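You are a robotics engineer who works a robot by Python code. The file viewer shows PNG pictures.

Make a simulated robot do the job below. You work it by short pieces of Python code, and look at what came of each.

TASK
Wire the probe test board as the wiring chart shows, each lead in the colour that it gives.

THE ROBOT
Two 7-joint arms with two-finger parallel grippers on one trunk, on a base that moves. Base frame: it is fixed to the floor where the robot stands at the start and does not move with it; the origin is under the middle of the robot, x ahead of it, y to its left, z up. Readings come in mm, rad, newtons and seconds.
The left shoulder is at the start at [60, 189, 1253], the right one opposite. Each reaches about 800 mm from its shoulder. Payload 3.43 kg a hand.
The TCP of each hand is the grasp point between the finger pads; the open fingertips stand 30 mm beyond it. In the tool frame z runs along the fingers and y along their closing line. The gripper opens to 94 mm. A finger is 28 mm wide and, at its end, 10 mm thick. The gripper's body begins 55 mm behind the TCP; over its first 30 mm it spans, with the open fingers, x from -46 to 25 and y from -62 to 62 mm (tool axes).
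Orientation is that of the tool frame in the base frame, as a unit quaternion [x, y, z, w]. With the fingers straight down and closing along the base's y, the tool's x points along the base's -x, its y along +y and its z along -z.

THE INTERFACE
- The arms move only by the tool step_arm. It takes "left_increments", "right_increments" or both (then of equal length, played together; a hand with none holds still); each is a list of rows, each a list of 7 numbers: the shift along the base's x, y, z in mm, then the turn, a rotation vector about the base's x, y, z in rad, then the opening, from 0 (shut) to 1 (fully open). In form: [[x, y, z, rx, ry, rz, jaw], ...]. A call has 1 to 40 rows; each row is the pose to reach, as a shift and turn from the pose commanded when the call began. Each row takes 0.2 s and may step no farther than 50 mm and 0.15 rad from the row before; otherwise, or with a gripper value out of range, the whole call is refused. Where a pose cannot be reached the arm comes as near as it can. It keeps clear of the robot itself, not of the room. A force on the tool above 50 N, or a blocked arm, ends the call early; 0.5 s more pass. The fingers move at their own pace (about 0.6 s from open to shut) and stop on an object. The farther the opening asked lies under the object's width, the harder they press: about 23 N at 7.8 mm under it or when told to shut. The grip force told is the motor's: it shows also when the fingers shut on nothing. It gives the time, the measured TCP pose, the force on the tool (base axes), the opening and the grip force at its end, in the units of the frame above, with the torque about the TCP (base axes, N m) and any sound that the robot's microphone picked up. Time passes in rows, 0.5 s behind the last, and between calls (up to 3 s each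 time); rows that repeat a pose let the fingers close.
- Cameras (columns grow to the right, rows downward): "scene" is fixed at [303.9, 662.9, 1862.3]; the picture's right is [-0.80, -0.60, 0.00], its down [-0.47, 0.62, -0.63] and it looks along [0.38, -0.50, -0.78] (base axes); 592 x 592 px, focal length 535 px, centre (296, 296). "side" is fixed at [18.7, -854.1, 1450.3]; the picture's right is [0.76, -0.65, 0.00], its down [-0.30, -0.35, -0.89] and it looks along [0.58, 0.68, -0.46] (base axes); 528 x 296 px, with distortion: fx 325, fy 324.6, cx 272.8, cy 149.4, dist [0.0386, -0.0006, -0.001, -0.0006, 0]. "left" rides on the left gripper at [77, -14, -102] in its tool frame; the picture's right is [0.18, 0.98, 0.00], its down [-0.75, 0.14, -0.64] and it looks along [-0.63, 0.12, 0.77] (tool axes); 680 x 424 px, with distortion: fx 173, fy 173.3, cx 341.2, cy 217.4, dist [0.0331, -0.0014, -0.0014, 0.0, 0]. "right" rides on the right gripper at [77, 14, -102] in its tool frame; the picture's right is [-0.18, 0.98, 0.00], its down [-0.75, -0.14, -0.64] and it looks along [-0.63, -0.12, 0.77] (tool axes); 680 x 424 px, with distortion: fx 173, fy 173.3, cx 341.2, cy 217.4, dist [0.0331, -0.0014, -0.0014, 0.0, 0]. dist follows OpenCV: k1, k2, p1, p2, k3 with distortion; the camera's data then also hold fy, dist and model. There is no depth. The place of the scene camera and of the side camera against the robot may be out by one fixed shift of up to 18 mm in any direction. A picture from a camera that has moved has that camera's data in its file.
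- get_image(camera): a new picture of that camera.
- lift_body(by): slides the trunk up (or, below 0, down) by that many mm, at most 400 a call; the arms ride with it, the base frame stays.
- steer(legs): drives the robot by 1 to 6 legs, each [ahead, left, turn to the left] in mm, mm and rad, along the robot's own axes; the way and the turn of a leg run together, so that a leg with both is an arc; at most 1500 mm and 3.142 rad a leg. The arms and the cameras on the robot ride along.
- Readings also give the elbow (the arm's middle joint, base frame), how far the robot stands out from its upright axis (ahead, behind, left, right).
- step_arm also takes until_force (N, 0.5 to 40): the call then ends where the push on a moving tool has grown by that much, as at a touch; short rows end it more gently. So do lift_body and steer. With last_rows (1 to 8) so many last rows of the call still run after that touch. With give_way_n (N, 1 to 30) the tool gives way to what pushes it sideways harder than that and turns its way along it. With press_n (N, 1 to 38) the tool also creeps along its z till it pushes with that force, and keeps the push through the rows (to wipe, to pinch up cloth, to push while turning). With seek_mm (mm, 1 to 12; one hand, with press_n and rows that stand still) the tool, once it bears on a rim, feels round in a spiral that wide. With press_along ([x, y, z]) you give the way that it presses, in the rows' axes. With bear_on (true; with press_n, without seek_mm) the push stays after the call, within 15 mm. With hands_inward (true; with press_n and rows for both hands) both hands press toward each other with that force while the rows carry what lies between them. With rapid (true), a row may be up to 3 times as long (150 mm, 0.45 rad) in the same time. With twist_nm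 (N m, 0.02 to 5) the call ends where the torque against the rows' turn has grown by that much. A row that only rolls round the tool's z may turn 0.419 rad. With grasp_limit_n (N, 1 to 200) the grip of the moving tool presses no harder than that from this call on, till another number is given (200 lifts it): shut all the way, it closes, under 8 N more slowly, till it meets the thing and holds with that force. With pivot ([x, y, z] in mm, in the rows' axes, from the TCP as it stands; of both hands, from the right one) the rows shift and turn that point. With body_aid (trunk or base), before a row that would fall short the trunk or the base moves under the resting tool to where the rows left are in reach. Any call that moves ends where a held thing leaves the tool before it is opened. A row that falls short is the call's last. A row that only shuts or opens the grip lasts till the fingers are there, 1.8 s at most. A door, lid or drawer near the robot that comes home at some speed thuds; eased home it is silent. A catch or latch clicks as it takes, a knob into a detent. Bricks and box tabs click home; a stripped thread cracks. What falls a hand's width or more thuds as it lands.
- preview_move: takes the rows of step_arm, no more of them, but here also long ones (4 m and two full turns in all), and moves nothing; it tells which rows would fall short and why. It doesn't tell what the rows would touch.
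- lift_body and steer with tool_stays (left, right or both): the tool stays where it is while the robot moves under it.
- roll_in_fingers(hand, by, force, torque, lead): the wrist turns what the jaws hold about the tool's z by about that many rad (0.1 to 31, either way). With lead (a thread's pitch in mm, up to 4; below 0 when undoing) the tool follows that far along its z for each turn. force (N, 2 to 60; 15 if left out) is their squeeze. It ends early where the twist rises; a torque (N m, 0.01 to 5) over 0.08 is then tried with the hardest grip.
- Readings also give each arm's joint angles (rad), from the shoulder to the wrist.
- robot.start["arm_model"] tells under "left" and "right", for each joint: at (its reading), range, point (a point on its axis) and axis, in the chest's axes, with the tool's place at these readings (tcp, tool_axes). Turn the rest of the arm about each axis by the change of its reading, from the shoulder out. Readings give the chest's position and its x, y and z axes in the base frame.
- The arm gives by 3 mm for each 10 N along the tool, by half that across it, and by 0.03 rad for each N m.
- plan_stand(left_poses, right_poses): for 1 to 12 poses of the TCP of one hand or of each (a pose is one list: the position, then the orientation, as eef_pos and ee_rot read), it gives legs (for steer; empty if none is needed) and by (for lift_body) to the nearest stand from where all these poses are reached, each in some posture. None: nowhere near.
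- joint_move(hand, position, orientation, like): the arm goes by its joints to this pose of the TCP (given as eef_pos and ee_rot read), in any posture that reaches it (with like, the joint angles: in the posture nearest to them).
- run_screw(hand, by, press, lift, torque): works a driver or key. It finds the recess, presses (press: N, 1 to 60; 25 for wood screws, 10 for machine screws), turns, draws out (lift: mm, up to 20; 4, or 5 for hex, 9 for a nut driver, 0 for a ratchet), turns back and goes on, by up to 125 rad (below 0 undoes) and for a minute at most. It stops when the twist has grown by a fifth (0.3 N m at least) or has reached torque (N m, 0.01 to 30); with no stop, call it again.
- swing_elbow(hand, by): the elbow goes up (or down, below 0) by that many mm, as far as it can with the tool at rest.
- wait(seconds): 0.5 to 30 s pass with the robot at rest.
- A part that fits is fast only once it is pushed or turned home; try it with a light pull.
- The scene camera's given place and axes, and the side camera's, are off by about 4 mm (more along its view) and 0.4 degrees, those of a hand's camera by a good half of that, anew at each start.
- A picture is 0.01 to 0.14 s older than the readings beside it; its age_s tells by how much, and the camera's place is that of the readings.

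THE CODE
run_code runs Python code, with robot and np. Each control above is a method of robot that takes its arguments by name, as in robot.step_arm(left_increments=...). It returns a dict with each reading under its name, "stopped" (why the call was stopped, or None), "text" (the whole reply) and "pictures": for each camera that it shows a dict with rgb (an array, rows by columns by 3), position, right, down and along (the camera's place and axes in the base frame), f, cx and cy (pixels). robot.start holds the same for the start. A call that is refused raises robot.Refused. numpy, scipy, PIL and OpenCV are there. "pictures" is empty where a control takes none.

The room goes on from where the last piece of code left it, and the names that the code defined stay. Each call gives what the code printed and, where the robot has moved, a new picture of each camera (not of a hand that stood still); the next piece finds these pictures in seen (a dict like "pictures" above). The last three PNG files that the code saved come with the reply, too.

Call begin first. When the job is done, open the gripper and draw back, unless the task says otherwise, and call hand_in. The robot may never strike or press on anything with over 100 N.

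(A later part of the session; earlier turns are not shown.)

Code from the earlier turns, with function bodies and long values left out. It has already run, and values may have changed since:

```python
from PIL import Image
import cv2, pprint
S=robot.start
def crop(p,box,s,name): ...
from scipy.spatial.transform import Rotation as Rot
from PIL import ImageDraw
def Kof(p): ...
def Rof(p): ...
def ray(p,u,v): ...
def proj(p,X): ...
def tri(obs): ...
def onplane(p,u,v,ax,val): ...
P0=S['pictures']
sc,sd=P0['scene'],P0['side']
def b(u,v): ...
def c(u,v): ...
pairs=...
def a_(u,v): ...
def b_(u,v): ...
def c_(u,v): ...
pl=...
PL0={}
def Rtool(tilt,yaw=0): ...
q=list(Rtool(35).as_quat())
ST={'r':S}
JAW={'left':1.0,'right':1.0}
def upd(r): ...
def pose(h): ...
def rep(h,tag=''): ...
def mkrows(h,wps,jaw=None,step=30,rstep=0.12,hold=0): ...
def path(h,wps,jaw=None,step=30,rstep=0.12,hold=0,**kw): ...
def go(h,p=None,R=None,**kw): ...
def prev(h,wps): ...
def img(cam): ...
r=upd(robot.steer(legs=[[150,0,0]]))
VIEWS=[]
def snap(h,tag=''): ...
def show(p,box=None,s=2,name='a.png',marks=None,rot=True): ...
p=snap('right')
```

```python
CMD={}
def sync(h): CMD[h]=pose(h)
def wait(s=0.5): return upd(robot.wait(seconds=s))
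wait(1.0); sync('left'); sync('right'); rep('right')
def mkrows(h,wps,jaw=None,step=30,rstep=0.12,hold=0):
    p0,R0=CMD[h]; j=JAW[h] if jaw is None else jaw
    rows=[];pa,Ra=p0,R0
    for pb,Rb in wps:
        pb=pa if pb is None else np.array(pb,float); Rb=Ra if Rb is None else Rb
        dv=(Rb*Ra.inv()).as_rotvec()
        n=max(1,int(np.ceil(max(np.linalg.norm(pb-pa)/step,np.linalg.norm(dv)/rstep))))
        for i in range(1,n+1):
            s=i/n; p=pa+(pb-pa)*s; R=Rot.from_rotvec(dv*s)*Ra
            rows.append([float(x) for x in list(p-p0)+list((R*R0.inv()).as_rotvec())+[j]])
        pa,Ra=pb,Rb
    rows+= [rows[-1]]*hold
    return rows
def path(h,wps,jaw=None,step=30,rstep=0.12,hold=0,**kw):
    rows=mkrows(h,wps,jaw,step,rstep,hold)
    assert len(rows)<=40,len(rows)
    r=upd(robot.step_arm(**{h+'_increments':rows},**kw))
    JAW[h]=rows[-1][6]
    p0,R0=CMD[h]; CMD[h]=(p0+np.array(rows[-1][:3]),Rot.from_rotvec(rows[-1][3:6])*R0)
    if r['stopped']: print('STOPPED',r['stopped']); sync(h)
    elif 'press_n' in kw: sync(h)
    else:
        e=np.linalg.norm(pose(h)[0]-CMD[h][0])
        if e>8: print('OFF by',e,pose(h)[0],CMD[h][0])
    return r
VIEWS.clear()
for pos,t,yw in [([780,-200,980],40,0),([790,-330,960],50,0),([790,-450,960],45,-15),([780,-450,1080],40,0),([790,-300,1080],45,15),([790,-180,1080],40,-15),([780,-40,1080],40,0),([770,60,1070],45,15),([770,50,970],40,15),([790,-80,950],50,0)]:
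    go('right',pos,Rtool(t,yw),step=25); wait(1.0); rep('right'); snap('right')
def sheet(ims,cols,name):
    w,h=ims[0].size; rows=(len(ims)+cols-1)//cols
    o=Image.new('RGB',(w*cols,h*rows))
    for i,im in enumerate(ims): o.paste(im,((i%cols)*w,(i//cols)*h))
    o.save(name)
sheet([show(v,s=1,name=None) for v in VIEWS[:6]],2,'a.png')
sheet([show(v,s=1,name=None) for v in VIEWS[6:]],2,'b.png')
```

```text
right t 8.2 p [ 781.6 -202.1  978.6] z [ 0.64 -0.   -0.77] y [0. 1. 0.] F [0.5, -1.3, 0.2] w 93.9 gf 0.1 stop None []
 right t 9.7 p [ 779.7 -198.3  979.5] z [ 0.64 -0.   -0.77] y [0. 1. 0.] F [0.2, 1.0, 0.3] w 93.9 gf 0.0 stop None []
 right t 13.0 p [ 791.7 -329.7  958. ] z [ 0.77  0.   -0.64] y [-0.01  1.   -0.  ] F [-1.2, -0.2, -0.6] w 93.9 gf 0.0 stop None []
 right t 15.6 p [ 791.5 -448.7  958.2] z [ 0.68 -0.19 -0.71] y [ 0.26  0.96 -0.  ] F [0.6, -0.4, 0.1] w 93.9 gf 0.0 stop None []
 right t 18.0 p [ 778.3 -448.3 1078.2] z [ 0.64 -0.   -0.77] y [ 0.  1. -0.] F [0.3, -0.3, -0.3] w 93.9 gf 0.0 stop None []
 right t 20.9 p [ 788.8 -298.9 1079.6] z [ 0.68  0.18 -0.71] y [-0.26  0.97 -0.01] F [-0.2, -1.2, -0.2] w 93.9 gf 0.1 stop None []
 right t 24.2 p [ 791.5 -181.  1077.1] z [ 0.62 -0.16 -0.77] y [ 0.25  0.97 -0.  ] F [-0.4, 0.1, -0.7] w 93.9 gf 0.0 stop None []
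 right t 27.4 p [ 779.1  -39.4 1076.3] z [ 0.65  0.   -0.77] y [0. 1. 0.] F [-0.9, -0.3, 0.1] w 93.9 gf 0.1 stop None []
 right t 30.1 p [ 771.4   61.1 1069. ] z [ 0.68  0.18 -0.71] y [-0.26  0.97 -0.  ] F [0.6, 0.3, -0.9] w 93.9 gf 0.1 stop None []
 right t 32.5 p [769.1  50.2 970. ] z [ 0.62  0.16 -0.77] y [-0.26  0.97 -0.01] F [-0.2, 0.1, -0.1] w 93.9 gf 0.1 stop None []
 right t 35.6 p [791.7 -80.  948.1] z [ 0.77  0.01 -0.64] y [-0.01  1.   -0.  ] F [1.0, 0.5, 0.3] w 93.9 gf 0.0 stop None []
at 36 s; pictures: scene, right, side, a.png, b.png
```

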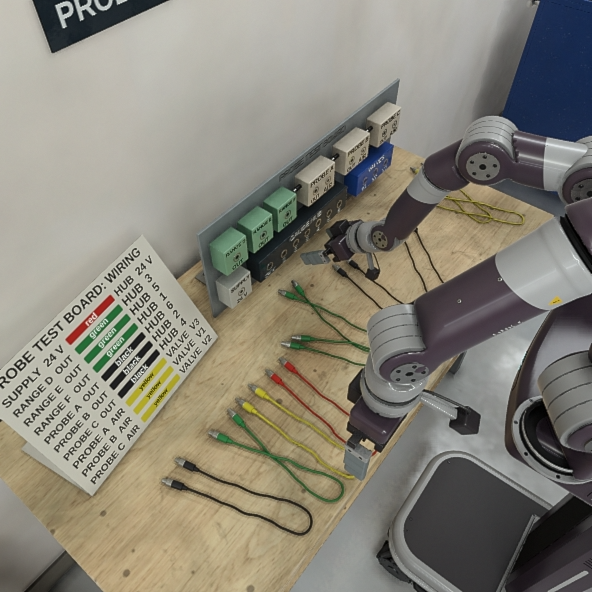

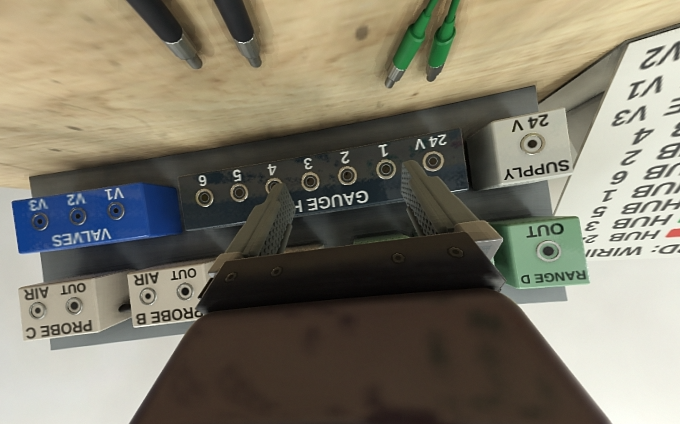

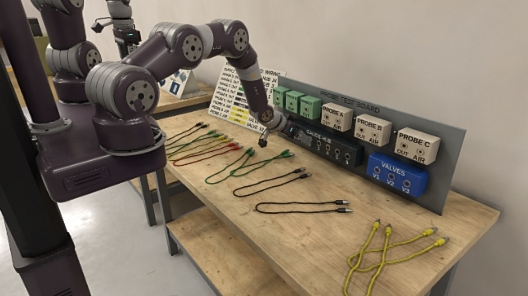

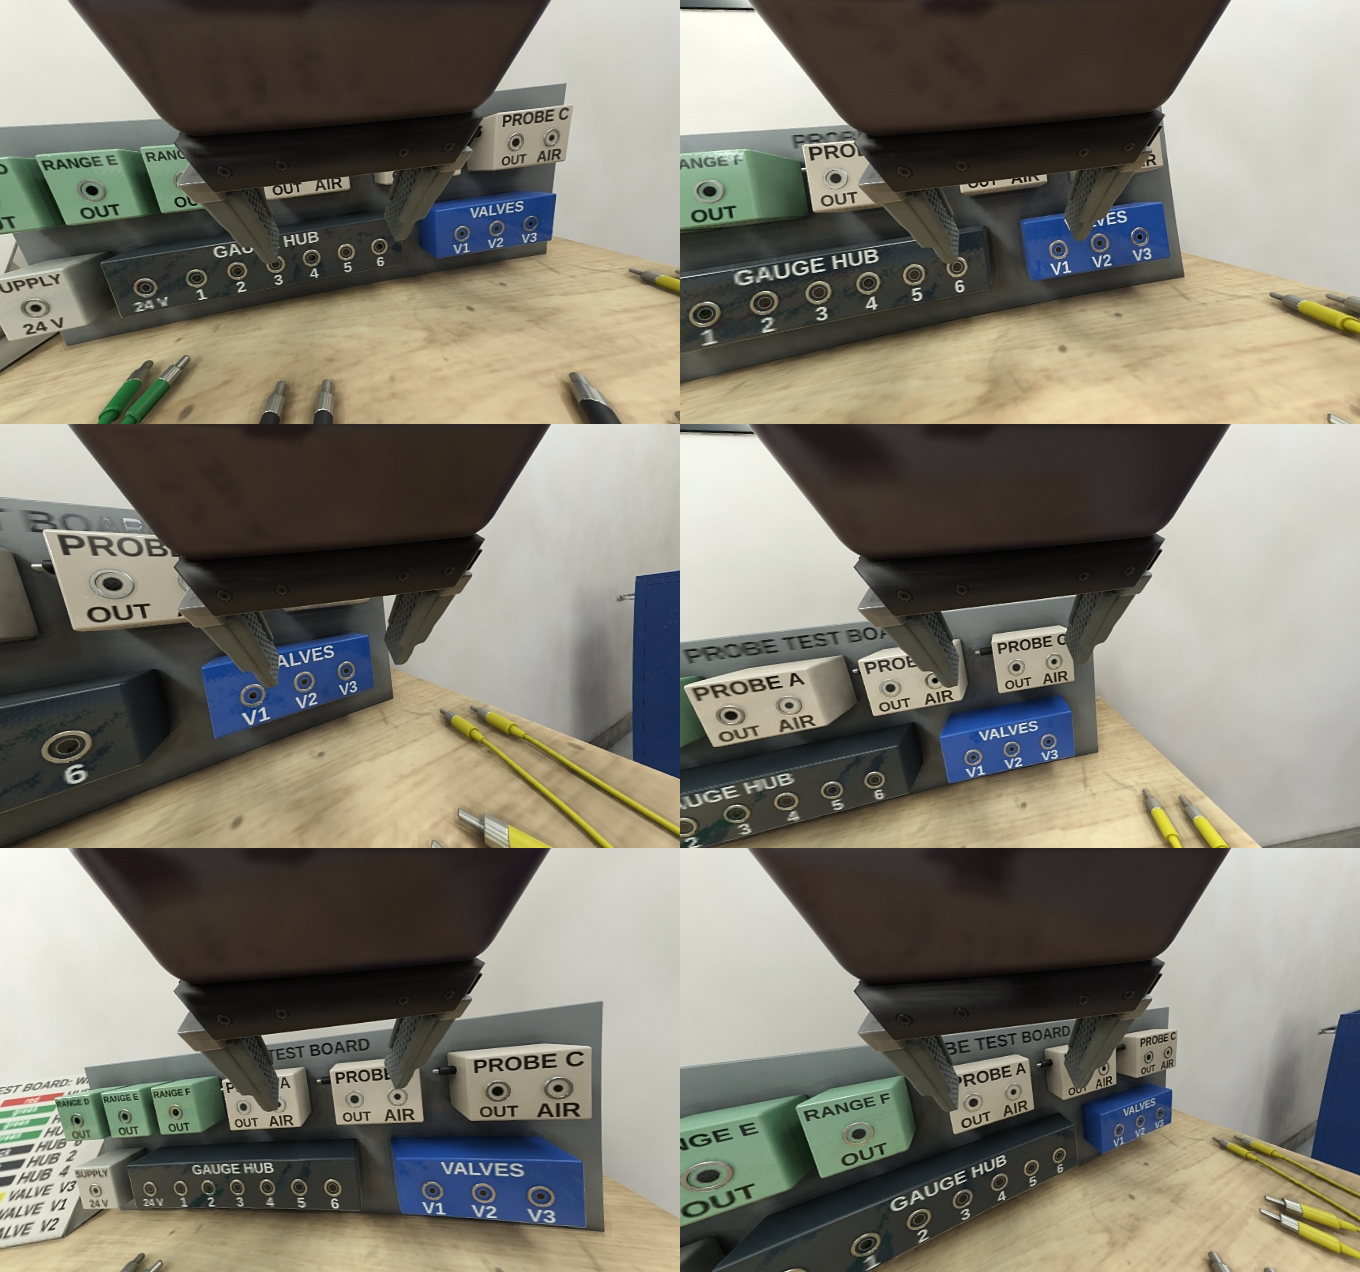

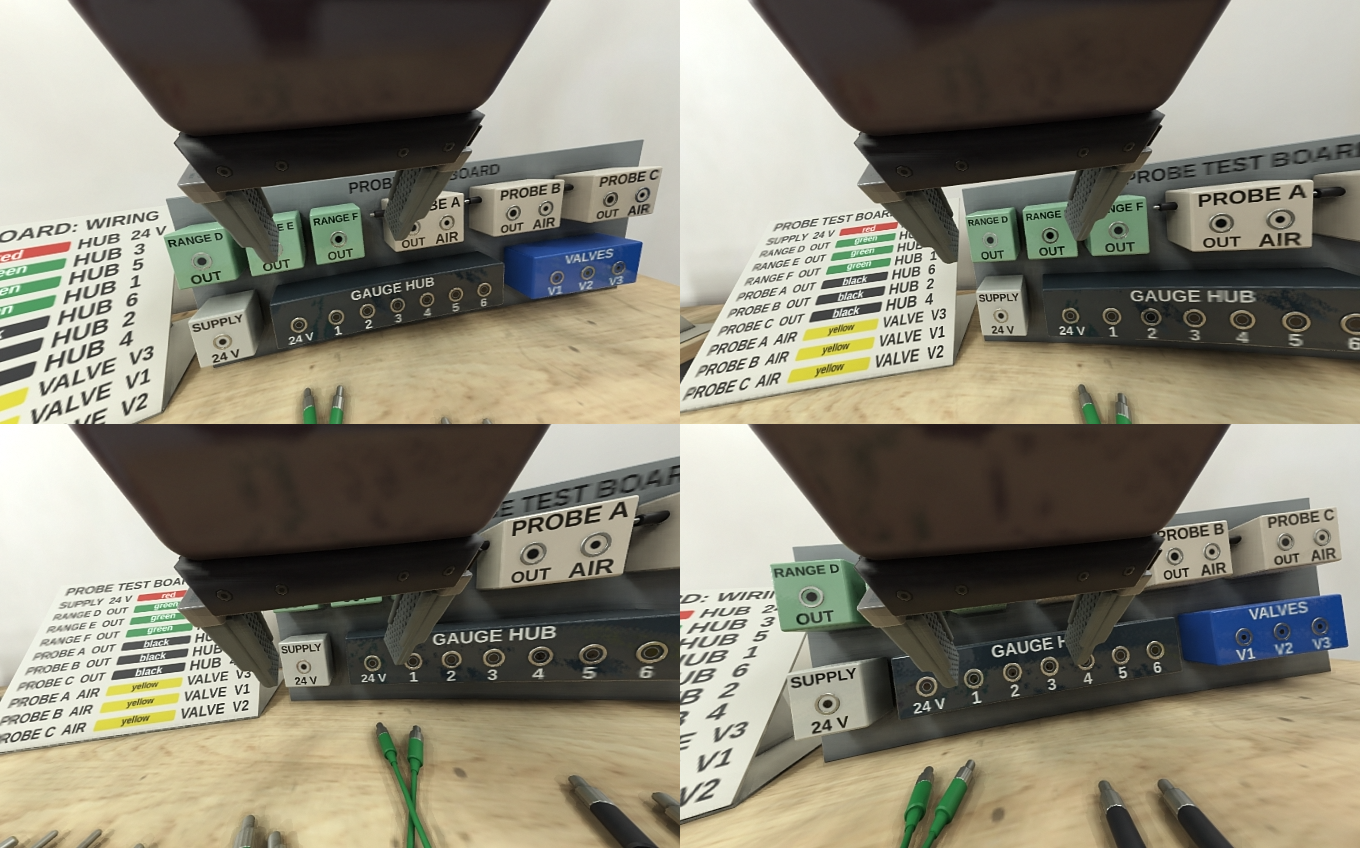

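```python
SK={k:tri([b(*a0),c(*b0)])[0] for k,(a0,b0) in pairs.items() if k[0] not in 'Tk'}
names=list(SK)
BY=np.array([0.027,1,0.]);BY/=np.linalg.norm(BY); BZ=np.array([0,0,1.]); BN=np.cross(BY,BZ)
def rectify(p,X,ex,ey,half=24,res=0.4,hy=None):
    hy=hy or half
    gx=np.arange(-half,half+1e-6,res);gy=np.arange(-hy,hy+1e-6,res);U,V=np.meshgrid(gx,gy)
    Pts=X+U[...,None]*ex+V[...,None]*ey
    Xc=(Pts-p['position'])@Rof(p)
    z=np.maximum(Xc[...,2],1e-3);x=Xc[...,0]/z;y=Xc[...,1]/z;r2=x*x+y*y
    k1,k2,p1,p2,k3=p.get('dist',np.zeros(5))
    f=1+k1*r2+k2*r2*r2
    u=(x*f+2*p1*x*y+p2*(r2+2*x*x))*p['f']+p['cx'];v=(y*f+p1*(r2+2*y*y)+2*p2*x*y)*p.get('fy',p['f'])+p['cy']
    u[r2>9]=-100
    return cv2.remap(p['rgb'],u.astype('f4'),v.astype('f4'),cv2.INTER_CUBIC)
def socksheet(views,name,half=24,res=0.7):
    ims=[]
    for v in views:
        for k in names:
            a=rectify(v,SK[k],-BY,-BZ,half,res).copy();n=a.shape[0]//2;a[n,n]=(255,0,255);ims.append(Image.fromarray(a))
    sheet(ims,20,name)
socksheet(VIEWS,'a.png')
```

```text
at 36 s; pictures: a.png
```

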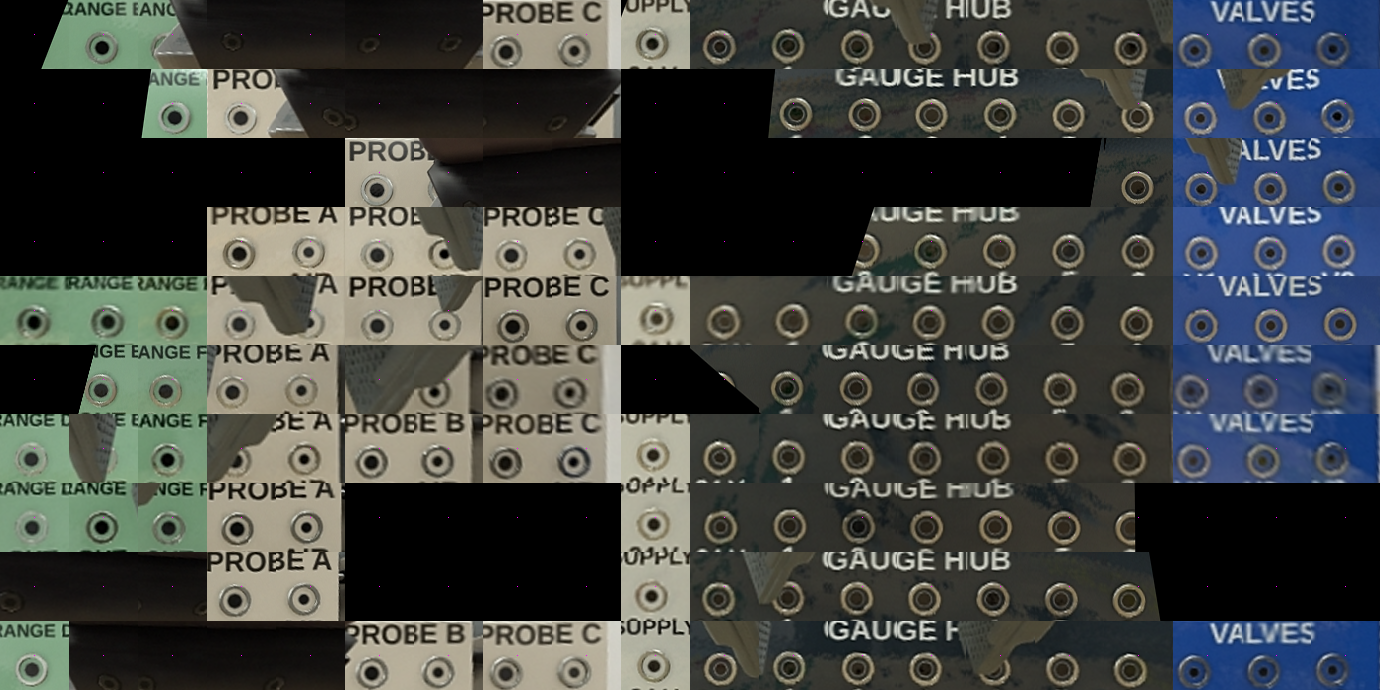

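```python
from scipy.optimize import least_squares, minimize
from scipy.ndimage import map_coordinates
for k in names: SK[k]=SK[k]+[0,1.5,-8]
ang=np.linspace(0,2*np.pi,40,endpoint=False); rad=np.arange(1,12.1,0.7)
def findsock(p,X,rng=6):
    res=0.4;half=22
    a=rectify(p,X,-BY,-BZ,half,res).astype(float); g=a[...,0]*.6+a[...,1]*.4
    n=(g.shape[0]-1)/2
    def sc_(c):
        xs=n+(c[0]+rad[:,None]*np.cos(ang))/res; ys=n+(c[1]+rad[:,None]*np.sin(ang))/res
        v=map_coordinates(g,[ys,xs],order=1)
        return -v.mean(1).var()/(v.var()+20)
    best=min(((sc_((x,y)),x,y) for x in np.arange(-rng,rng+.1,1.5) for y in np.arange(-rng,rng+.1,1.5)))
    o=minimize(sc_,best[1:],method='Nelder-Mead',options=dict(xatol=.02,fatol=1e-4,initial_simplex=np.array(best[1:])+[[0,0],[.7,0],[0,.7]]))
    Y=X-BY*o.x[0]-BZ*o.x[1]
    return proj(p,Y),-o.fun,Y
OBS=[]
def addobs(idx):
  for i in idx:
    v=VIEWS[i]
    for k in names:
        Xc=(SK[k]-v['position'])@Rof(v)
        if Xc[2]<20: continue
        uv=proj(v,SK[k])
        if not(15<uv[0]<665 and 15<uv[1]<410) or abs(Xc[0]/Xc[2])>2.5: continue
        uv,s,Y=findsock(v,SK[k])
        if s>0.55: OBS.append((i,k,uv,s))
addobs(range(len(VIEWS)))
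print(len(OBS))
HE={'left':np.zeros(6),'right':np.zeros(6)}
def corr(p,he=None,dp=None):
    # correction in the camera's own axes
    he=HE[p['hand']] if he is None else he
    q=dict(p); R=Rof(p); U_,_,V_=np.linalg.svd(R);R=U_@V_
    q['position']=p['position']+R@he[:3]+(0 if dp is None else dp); R2=R@Rot.from_rotvec(he[3:]).as_matrix()
    q['right'],q['down'],q['along']=R2.T; return q
def resid(x,free=True):
    he=x[:6];X=x[6:66].reshape(20,3);dp=x[66:].reshape(-1,6)
    cams=[corr(v,he+np.r_[0,0,0,dp[i,3:]],dp[i,:3]) for i,v in enumerate(VIEWS)]
    r=[(proj(cams[i],X[names.index(k)])-uv)/0.25 for i,k,uv,s in OBS]
    return np.r_[np.ravel(r),he[:3]/2,he[3:]/0.004,(dp[:,:3]/0.3).ravel(),(dp[:,3:]/0.001).ravel()]
x0=np.r_[np.zeros(6),np.ravel([SK[k] for k in names]),np.zeros(6*len(VIEWS))]
o=least_squares(resid,x0,loss='soft_l1',x_scale='jac')
print('he',o.x[:3],o.x[3:6]*1000,'rms px',np.sqrt(np.mean(o.fun[:2*len(OBS)]**2))*.25)
print(o.x[66:].reshape(-1,6)*[1,1,1,1000,1000,1000])
cov=np.linalg.inv(o.jac.T@o.jac);print(np.sqrt(np.diag(cov))[:9])
for j,k in enumerate(names): print(k,o.x[6+3*j:9+3*j],sum(1 for q in OBS if q[1]==k))
```

```text
130
he [-1.53  1.07  2.61] [ 1.03 -1.14 -0.01] rms px 0.08111847864933995
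[[ 0.05 -1.34  0.39 -0.59 -0.78 -0.94]
 [-0.87  0.54 -0.55  1.38  0.35  0.09]
 [ 0.53  0.12  0.34 -0.42  0.18  0.67]
 [-0.3  -0.51 -0.19  0.76 -0.62 -0.1 ]
 [ 0.48  0.08 -0.02 -0.95  1.12 -0.93]
 [-0.05 -1.9   0.14 -0.31 -0.16  0.26]
 [-0.03  0.27 -0.1   0.17  0.03 -0.23]
 [ 0.14  0.46 -0.98  0.44  1.68  0.99]
 [-0.02 -0.3   0.09 -0.37 -0.86 -0.02]
 [-0.11  0.18  0.18  0.32 -0.27  0.11]]
[0.97 1.67 0.96 0.   0.   0.   1.18 1.24 1.65]
D [ 880.75  119.69 1020.2 ] 4
E [ 878.26   34.27 1019.87] 4
F [ 875.94  -50.47 1019.99] 5
Ao [ 872.96 -155.45 1019.89] 7
Aa [ 871.64 -205.3  1019.94] 5
Bo [ 868.83 -305.01 1019.89] 5
Ba [ 867.39 -354.81 1019.84] 4
Co [ 864.72 -454.51 1019.79] 6
Ca [ 863.36 -504.35 1019.78] 5
S [880.88 119.58 904.87] 6
H24 [877.58  19.54 905.32] 6
H1 [876.07 -33.42 905.34] 8
H2 [874.81 -79.34 905.35] 8
H3 [ 873.52 -125.3   905.32] 9
H4 [ 872.27 -171.22  905.36] 8
H5 [ 871.06 -217.14  905.35] 9
H6 [ 869.76 -263.05  905.35] 9
V1 [ 866.49 -382.74  905.45] 7
V2 [ 865.05 -434.6   905.46] 8
V3 [ 863.69 -486.38  905.51] 7
at 36 s; pictures: none, as the robot has not moved
```

```python
HE['right']=o.x[:6].copy()
for j,k in enumerate(names): SK[k]=o.x[6+3*j:9+3*j].copy()
d=SK['D']-SK['Ca'];d[2]=0;BY=d/np.linalg.norm(d);BN=np.cross(BY,BZ);BYAW=np.degrees(np.arctan2(BN[1],BN[0]));print(BN,BYAW)
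def grid(a,half,hy,res,step=10,s=1):
    im=Image.fromarray(a);d=ImageDraw.Draw(im)
    for g in np.arange(-(half//step)*step,half+.1,step):
        x=(g+half)/res
        d.text((x+1,0),'%d'%g,fill=(255,0,255))
        for g2 in np.arange(-(hy//step)*step,hy+.1,step):
            y=(g2+hy)/res; d.line((x-2,y,x+2,y),fill=(255,0,255));d.line((x,y-2,x,y+2),fill=(255,0,255))
    for g2 in np.arange(-(hy//step)*step,hy+.1,step): d.text((0,(g2+hy)/res),'%d'%g2,fill=(255,0,255))
    return im
v=corr(VIEWS[3]);M=v['Rt'].as_matrix()
ims=[]
for sy in (47,-47):
    ims.append(grid(rectify(v,v['tcp']+M[:,1]*sy,M[:,0],M[:,2],45,0.15),45,45,.15))
sheet(ims,2,'a.png')
go('right',[760,-150,900],Rtool(25,-12),step=25);wait(1);p=snap('right');rep('right')
go('right',[740,-110,900],Rtool(15,-12),step=25);wait(1);p2=snap('right');rep('right')
sheet([show(p,(170,60,510,300),2,None),show(p2,(170,60,510,300),2,None)],2,'b.png')
```

```text
[ 1.   -0.03  0.  ] -1.5966859710699155
 right t 38.1 p [ 760.6 -148.   898.9] z [ 0.41 -0.09 -0.91] y [ 0.21  0.98 -0.  ] F [-0.3, -0.3, 0.1] w 93.9 gf 0.0 stop None []
 right t 40.1 p [ 739.1 -108.9  899.9] z [ 0.26 -0.06 -0.96] y [ 0.21  0.98 -0.  ] F [-0.2, -0.8, 0.4] w 93.9 gf 0.1 stop None []
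at 40 s; pictures: scene, right, side, a.png, b.png
```

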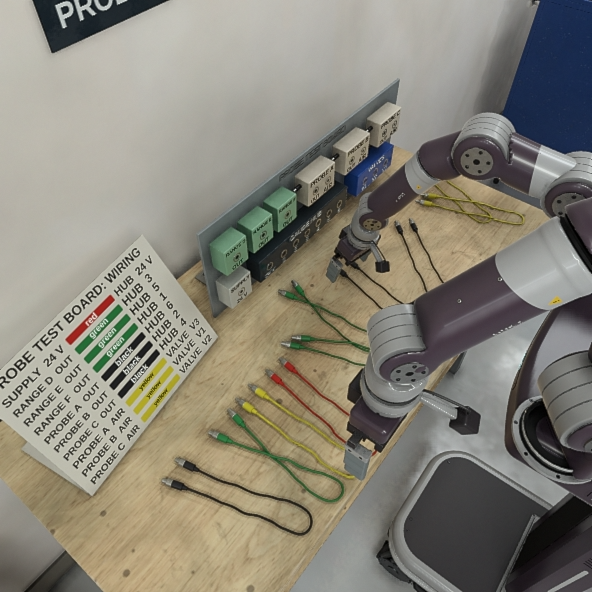

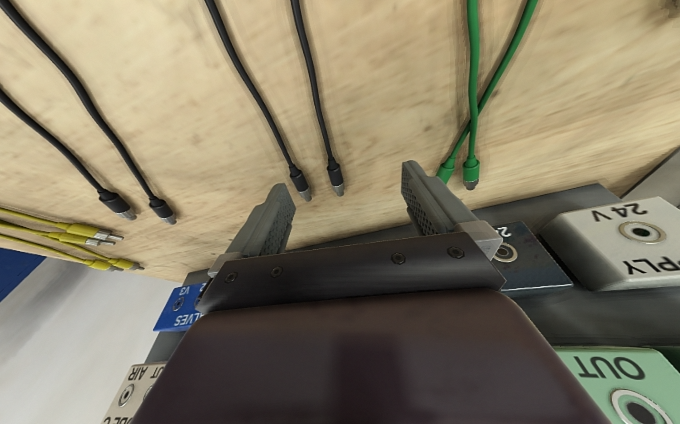

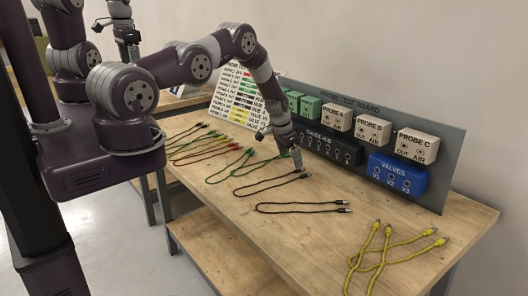

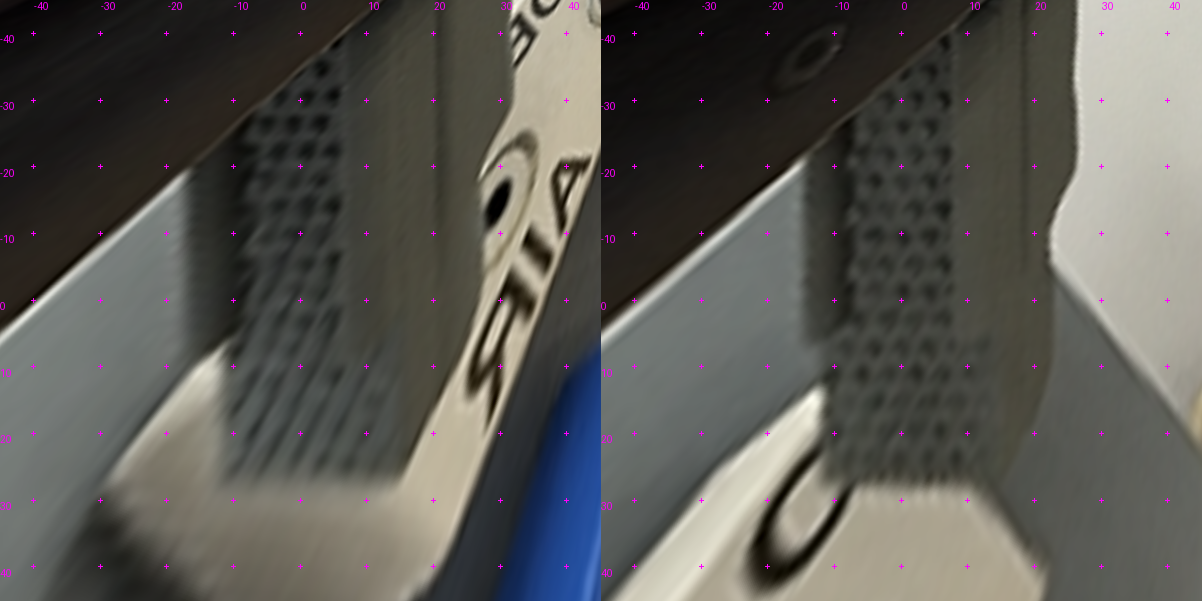

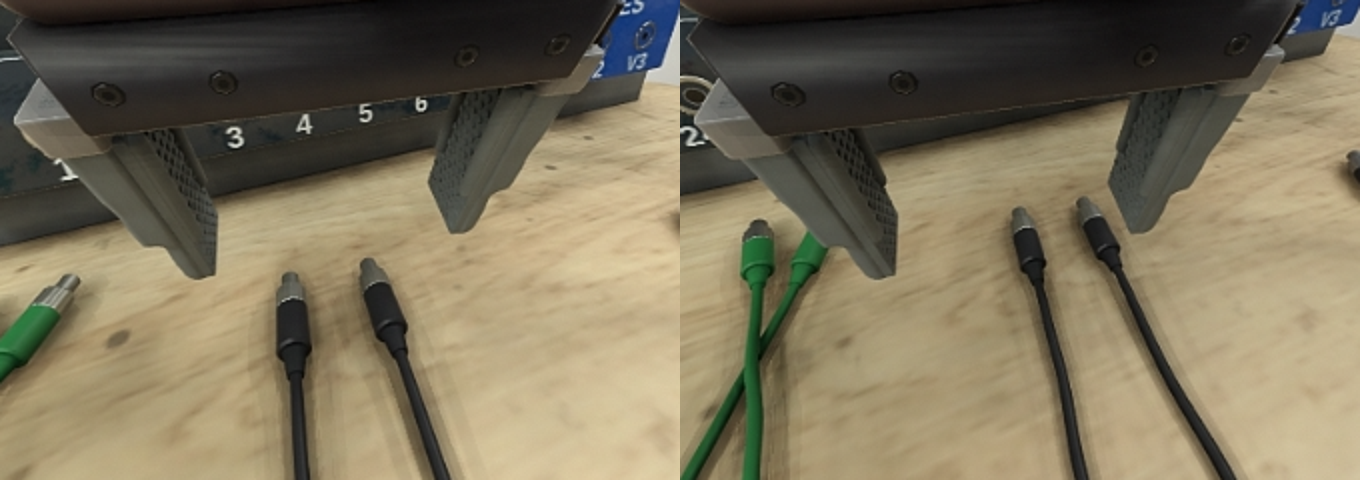

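```python
go('right',[740,-60,940],Rtool(0,0),step=25)
go('right',[770,100,900],Rtool(0,0),step=25);wait(1);p3=snap('right');rep('right')
go('right',[770,190,900],Rtool(0,0),step=25);wait(1);p4=snap('right');rep('right')
EX=np.array([1.,0,0]);EY=np.array([0,1.,0]);EZ=np.array([0,0,1.])
def ncc(a,b):
    a=a-a.mean();b=b-b.mean();return (a*b).sum()/np.sqrt((a*a).sum()*(b*b).sum())
def hp(a):
    g=a.astype('f4').mean(2);return cv2.GaussianBlur(g,(0,0),1.5)-cv2.GaussianBlur(g,(0,0),8)
for (va,vb,xy) in [(p3,p4,(660,140)),(p3,p4,(780,150)),(p,p2,(690,-70)),(p,p2,(700,-215)),(VIEWS[9],VIEWS[8],(790,-70))]:
    zs=np.arange(812,836,0.5)
    s=[ncc(*[hp(rectify(corr(v),np.array([*xy,z]),EX,EY,22,.5)) for v in (va,vb)]) for z in zs]
    print(xy,zs[np.argmax(s)],max(s))
def top(p,xy,z,half=50,res=.17,hy=None):
    hy=hy or half
    return grid(rectify(p,np.array([*xy,z],float),-EY,-EX,half,res,hy),half,hy,res)
sheet([top(corr(v),(710,190),830) for v in (p3,p4)],2,'a.png')
```

```text
OFF by 59.21722722316539 [ 738.2 -106.2  903. ] [740. -60. 940.]
OFF by 156.47856083182768 [749.1 -54.7 889.2] [770. 100. 900.]
 right t 42.7 p [749.1 -54.8 889.1] z [ 0.24 -0.05 -0.97] y [ 0.2   0.98 -0.01] F [-0.2, 0.5, 0.4] w 93.9 gf 0.1 stop None []
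OFF by 194.864542695689 [748.1  -3.3 888.7] [770. 190. 900.]
 right t 44.7 p [748.1  -3.2 888.8] z [ 0.24 -0.05 -0.97] y [ 0.2   0.98 -0.01] F [0.6, -0.9, 0.3] w 93.9 gf 0.0 stop None []
code10:7: RuntimeWarning: invalid value encountered in scalar divide
  a=a-a.mean();b=b-b.mean();return (a*b).sum()/np.sqrt((a*a).sum()*(b*b).sum())
(660, 140) 812.0 nan
(780, 150) 824.5 0.18247442
(690, -70) 821.5 0.004262296
(700, -215) 826.0 0.9279933
(790, -70) 820.0 0.19317485
at 45 s; pictures: scene, right, side, a.png
```

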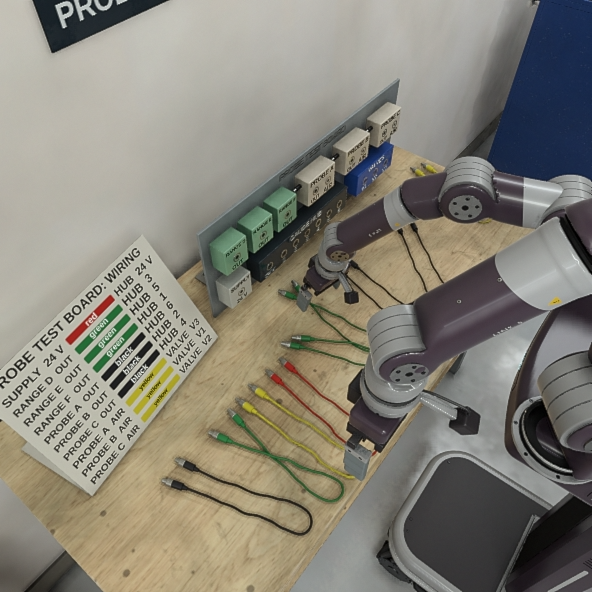

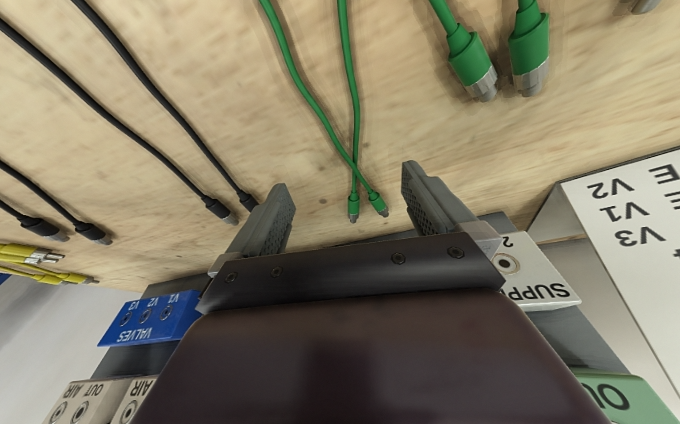

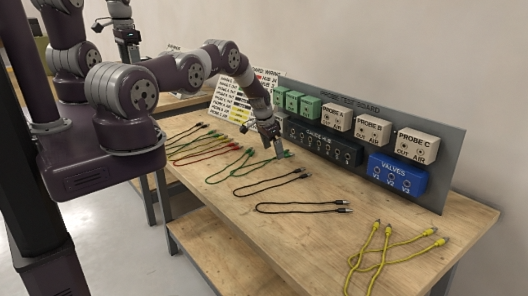

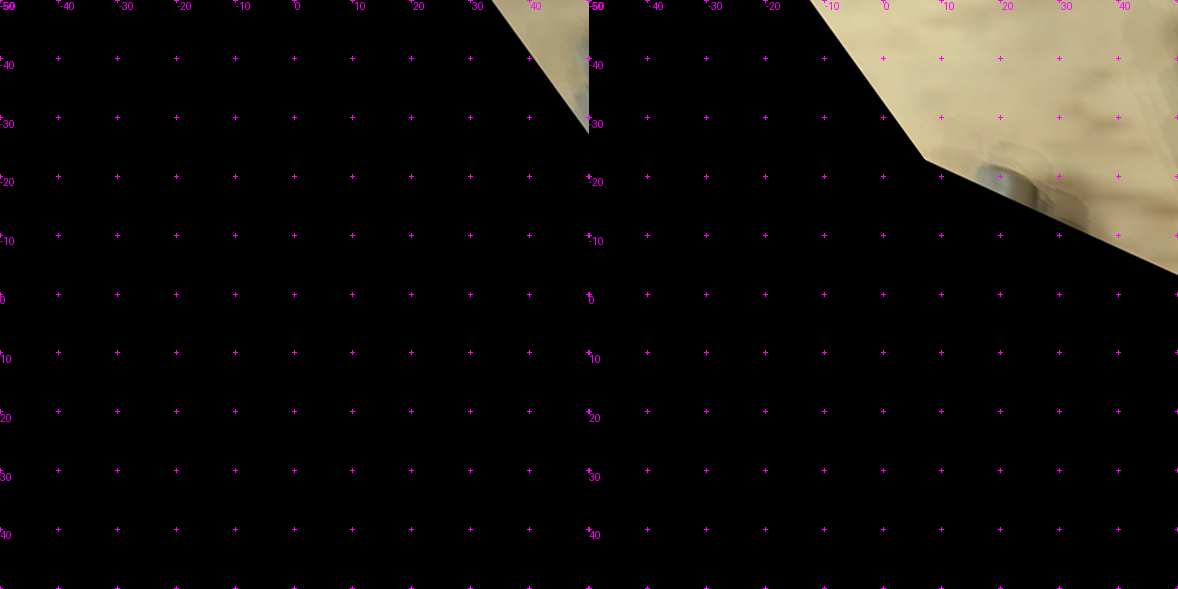

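```python
print(ST['r']['text']); sync('right')
class Halt(Exception): pass
def path(h,wps,jaw=None,step=30,rstep=0.12,hold=0,check=True,soft=False,**kw):
    rows=mkrows(h,wps,jaw,step,rstep,hold)
    assert len(rows)<=40,len(rows)
    if check:
        t=robot.preview_move(**{h+'_increments':rows})['text']
        if not t.startswith('every row is in reach'): raise Halt(t)
    r=upd(robot.step_arm(**{h+'_increments':rows},**kw))
    JAW[h]=rows[-1][6]
    p0,R0=CMD[h]; CMD[h]=(p0+np.array(rows[-1][:3]),Rot.from_rotvec(rows[-1][3:6])*R0)
    if r['stopped']:
        sync(h)
        if not soft: print(r['text']); raise Halt(r['stopped'])
    elif 'press_n' in kw: sync(h)
    else:
        e=np.linalg.norm(pose(h)[0]-CMD[h][0])
        if e>9:
            print('OFF by',e,pose(h)[0],CMD[h][0]); print(r['text']); sync(h)
            if not soft: raise Halt('off')
    return r
print(prev('right',[([740,-60,940],Rtool(0,0))]))
print(prev('right',[([740,60,940],Rtool(25,10))]))
```

```text
time_s: 44.7
left_eef_pos: [405.3, 362.1, 1200.8]
left_ee_rot: [0.001, 1.0, -0.001, -0.002]
left_ft_force: [-0.4, 1.3, 0.0]
left_mean force: [0.08, -0.13, -0.31]
left_ft_torque: [-0.02, 0.02, -0.01]
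left_gripper_width: 93.8
left_gripper_force: 0.1
left_joint angles: [0.719, 0.009, 0.028, 2.297, 0.0, 0.806, -0.719]
left_elbow: [237.4, 216.5, 1567.5]
right_eef_pos: [748.1, -3.2, 888.8]
right_ee_rot: [0.098, 0.987, -0.015, 0.124]
right_ft_force: [0.6, -0.9, 0.3]
right_mean force: [-0.18, -0.13, -0.03]
right_ft_torque: [-0.01, 0.03, 0.03]
right_gripper_width: 93.9
right_gripper_force: 0.0
right_joint angles: [-0.38, 1.555, -0.255, 1.103, 2.868, -0.543, -2.344]
right_elbow: [503.4, -68.6, 1265.6]
trunk travel left (down, up): [-825.0, 165.0]
robot x, y, heading: [146.3, -0.9, 0.0]
stands out: [635.0, 247.0, 424.0, 273.0]
chest position: [148.5, 1.4, 1252.9]
chest axes: [[1.0, -0.0017, -0.0016], [0.0017, 1.0, -0.001], [0.0016, 0.001, 1.0]]
right hand would fall short: row 1, 2, 3 (row 1: joint 5 at its end (1 is at the shoulder); short by 25.0 mm and 0.105 rad; another posture of the arm reaches the last pose; with body_aid the robot looks for a place from which the rows are in reach)
every row is in reach
at 45 s; pictures: scene, side
```

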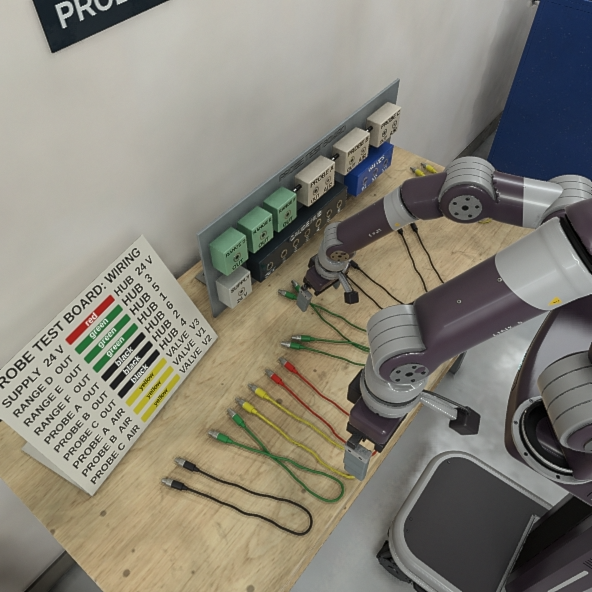

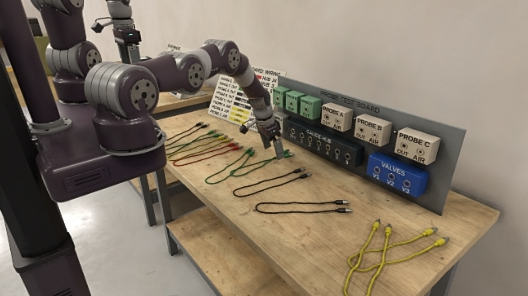

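```python
AM=S['arm_model']
def fk(h,q):
    m=AM[h];R=np.eye(3);t=np.zeros(3)
    for i in range(7):
        ax=np.array(m['axis'][i]);ax=ax/np.linalg.norm(ax);pt=np.array(m['point'][i])
        Ri=Rot.from_rotvec(ax*(q[i]-m['at'][i])).as_matrix()
        t=R@(pt-Ri@pt)+t;R=R@Ri
    return R@np.array(m['tcp'])+t, R@np.array(m['tool_axes']).T
def ik(h,p,R,chest,j3=0.0,q0=None):
    q0=np.array([0,0.7,j3,1.5,0,0.4,0]) if q0 is None else np.array(q0)
    def f(q):
        pp,RR=fk(h,q);return np.r_[(pp+chest-p),Rot.from_matrix(RR@R.as_matrix().T).as_rotvec()*300,(q[2]-j3)*30]
    o=least_squares(f,q0);return o.x,np.linalg.norm(o.fun[:6])
for cz in (1050,950,850):
    print('chest',cz)
    for p_,yw in [([690,-190,852],0),([690,-190,852],30),([835,-190,920],0),([835,-190,1035],0),([835,-490,1035],0),([835,-490,920],0),([835,20,920],0),([760,-640,852],-10),([690,-390,852],-42),([650,-190,1035],0)]:
        q,e=ik('right',np.array(p_),Rtool(35,yw),np.array([147,0,cz]));print(p_,yw,q,round(e,1))
```

```text
chest 1050
[690, -190, 852] 0 [ 0.    0.74  0.    2.05 -0.   -0.26  0.  ] 0.0
[690, -190, 852] 30 [ 0.15  0.77  0.    1.96 -1.35 -0.38  0.75] 0.0
[835, -190, 920] 0 [ 0.    0.91  0.    1.29  0.    0.33 -0.  ] 0.0
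[835, -190, 1035] 0 [ 0.    0.76 -0.    1.14  0.    0.63 -0.  ] 0.0
[835, -490, 1035] 0 [ 0.53  1.27 -0.12  0.29  0.32  1.14 -0.58] 15.6
[835, -490, 920] 0 [ 0.53  1.41 -0.02  0.25  0.35  0.99 -0.65] 1.4
[835, 20, 920] 0 [-0.39  1.06 -0.    0.97 -0.41  0.58  0.67] 0.0
[760, -640, 852] -10 [ 0.77  1.58 -0.13  0.3   0.42  0.88 -0.78] 18.1
[690, -390, 852] -42 [ 0.3   0.82  0.    1.83 -1.85  0.25  2.22] 0.0
[650, -190, 1035] 0 [ 0.    0.21  0.    2.08  0.    0.24 -0.  ] 0.0
chest 950
[690, -190, 852] 0 [ 0.    0.48 -0.    2.02  0.02  0.03 -0.03] 0.0
[690, -190, 852] 30 [ 0.15  0.52 -0.    1.94  1.13  0.41 -1.68] 0.0
[835, -190, 920] 0 [ 0.    0.77  0.    1.17  0.    0.59 -0.  ] 0.0
[835, -190, 1035] 0 [ 0.    0.75  0.    0.79  0.    0.99 -0.  ] 0.0
[835, -490, 1035] 0 [ 0.53  1.15 -0.16  0.32  0.31  1.23 -0.53] 42.0
[835, -490, 920] 0 [ 0.53  1.29 -0.1   0.29  0.33  1.12 -0.59] 12.7
[835, 20, 920] 0 [-0.39  0.96 -0.    0.8  -0.3   0.83  0.53] 0.0
[760, -640, 852] -10 [ 0.77  1.42 -0.13  0.3   0.38  1.02 -0.71] 20.3
[690, -390, 852] -42 [ 0.3   0.59  0.    1.81 -0.95  0.3   1.29] 0.0
[650, -190, 1035] 0 [ 0.    0.08  0.    1.84  0.    0.61 -0.  ] 0.0
chest 850
[690, -190, 852] 0 [ 0.    0.29  0.    1.89  0.    0.36 -0.  ] 0.0
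[690, -190, 852] 30 [ 0.15  0.35  0.    1.8   0.68  0.61 -1.17] 0.0
[835, -190, 920] 0 [ 0.    0.74 -0.    0.86  0.    0.93 -0.  ] 0.0
[835, -190, 1035] 0 [ 0.    0.93 -0.13  0.3   0.    1.39 -0.  ] 22.4
[835, -490, 1035] 0 [ 0.53  1.02 -0.18  0.33  0.3   1.29 -0.49] 79.3
[835, -490, 920] 0 [ 0.53  1.16 -0.16  0.31  0.31  1.22 -0.54] 37.2
[835, 20, 920] 0 [-0.39  1.09 -0.07  0.27 -0.23  1.27  0.39] 6.6
[760, -640, 852] -10 [ 0.77  1.28 -0.16  0.31  0.36  1.14 -0.64] 35.9
[690, -390, 852] -42 [ 0.3   0.43  0.    1.67 -0.49  0.54  0.8 ] 0.0
[650, -190, 1035] 0 [ 0.    0.07  0.    1.49  0.    0.97 -0.  ] 0.0
at 45 s; pictures: none, as the robot has not moved
```

```python
def J(h): return np.array(ST['r'][h+'_joint angles'])
def chest(): return np.array(ST['r']['chest position'])
path('right',[([720,0,960],Rtool(30,-5)),([640,-100,1100],Rtool(45,0))],step=25)
print(J('right'))
def jmove(h,p,R,like):
    r=upd(robot.joint_move(hand=h,position=[float(x) for x in p],orientation=[float(x) for x in R.as_quat()],like=[float(x) for x in like]))
    if r['stopped']: print(r['text'])
    wait(.5); sync(h); return r
q,e=ik('right',np.array([620,-190,1250]),Rtool(25),chest());print(q,e)
jmove('right',[620,-190,1250],Rtool(25),q);rep('right');print(J('right'))
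print(prev('left',[([190,480,1200],Rtool(0,80))]))
```

```text
[-0.29  0.45  0.24  2.19  0.41 -0.54 -0.15]
[ 0.01  0.16  0.    2.02  0.    0.53 -0.01] 1.7435292665306997e-13
 right t 49.9 p [ 621.  -188.8 1251.1] z [ 0.42  0.   -0.91] y [0. 1. 0.] F [0.6, 0.2, -0.3] w 93.9 gf 0.1 stop None []
[ 0.    0.2  -0.08  2.06  0.01  0.53 -0.01]
every row is in reach
at 50 s; pictures: scene, right, side
```

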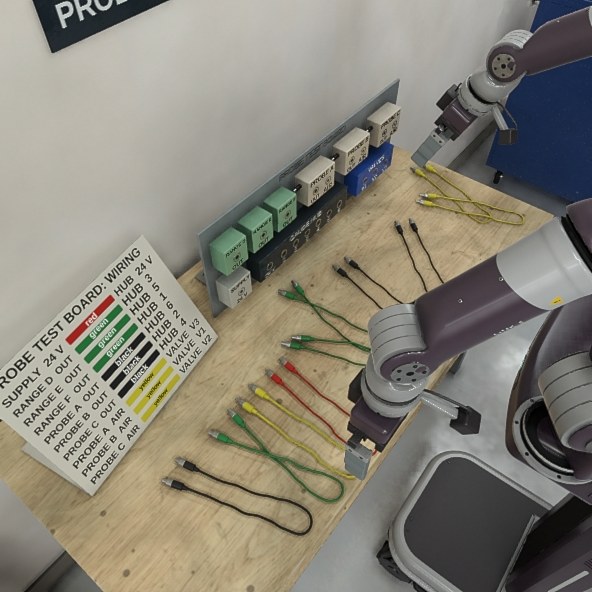

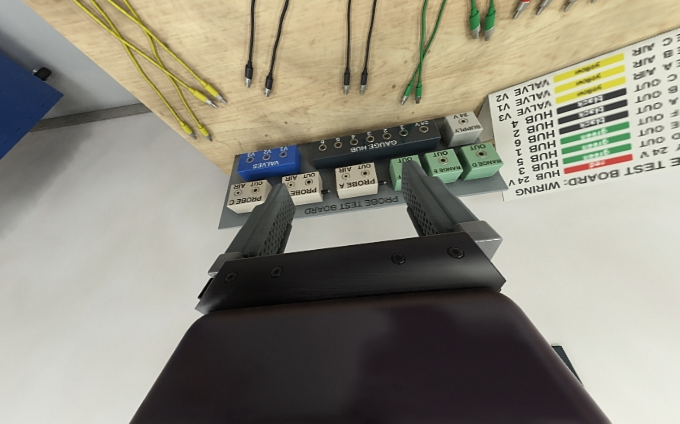

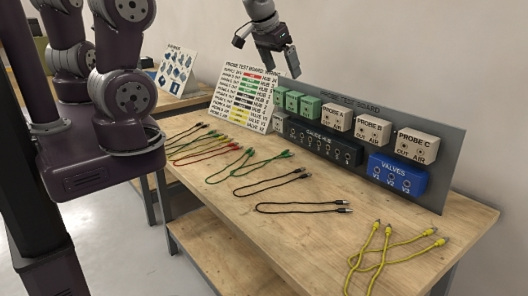

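```python
def lift(by,**kw):
    c0=chest(); r=upd(robot.lift_body(by=float(by),**kw))
    if r['stopped']: print(r['text']); raise Halt(r['stopped'])
    wait(.5)
    for h in CMD: sync(h)
    return r
sync('left')
go('left',[620,190,1290],Rtool(28),step=30)
go('right',[620,-260,1290],Rtool(28))
lift(-300);print(chest(),J('left'),J('right'))
n0=len(VIEWS)
for pos,t,yw in [([700,190,930],20,0),([770,100,980],40,-10),([770,20,1060],45,-25),([780,100,1060],45,15)]:
    go('left',pos,Rtool(t,yw),step=25); wait(1.0); rep('left');print(J('left')); snap('left')
sheet([show(v,s=1,name=None) for v in VIEWS[n0:]],2,'a.png')
```

```text
[146.6  -0.2 952.8] [ 0.01  0.14 -0.11  2.03  0.    0.59  0.  ] [ 0.23  0.14 -0.05  1.97  0.19  0.62 -0.36]
 left t 61.2 p [700.2 189.2 930.9] z [ 0.34 -0.   -0.94] y [ 0.  1. -0.] F [0.1, 0.4, 0.1] w 93.8 gf 0.0 stop None []
[ 0.01  0.5  -0.1   1.69  0.01  0.71 -0.01]
 left t 63.8 p [767.4  98.7 980.2] z [ 0.63 -0.11 -0.77] y [ 0.17  0.98 -0.  ] F [-1.3, 0.4, -0.1] w 93.8 gf 0.1 stop None []
[-0.15  0.53 -0.11  1.59  0.04  0.43 -0.06]
 left t 66.3 p [ 770.2   19.4 1062.7] z [ 0.64 -0.3  -0.71] y [ 0.43  0.9  -0.  ] F [-0.1, -0.4, 0.6] w 93.8 gf 0.1 stop None []
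[-0.24  0.55 -0.18  1.4   0.24  0.62 -0.34]
 left t 68.8 p [ 778.8   99.8 1061.2] z [ 0.69  0.18 -0.7 ] y [-0.26  0.97 -0.  ] F [-0.5, 0.3, -0.5] w 93.8 gf 0.0 stop None []
[-0.28  0.56 -0.17  1.37 -0.57  0.76  0.84]
at 69 s; pictures: scene, right, left, side, a.png
```

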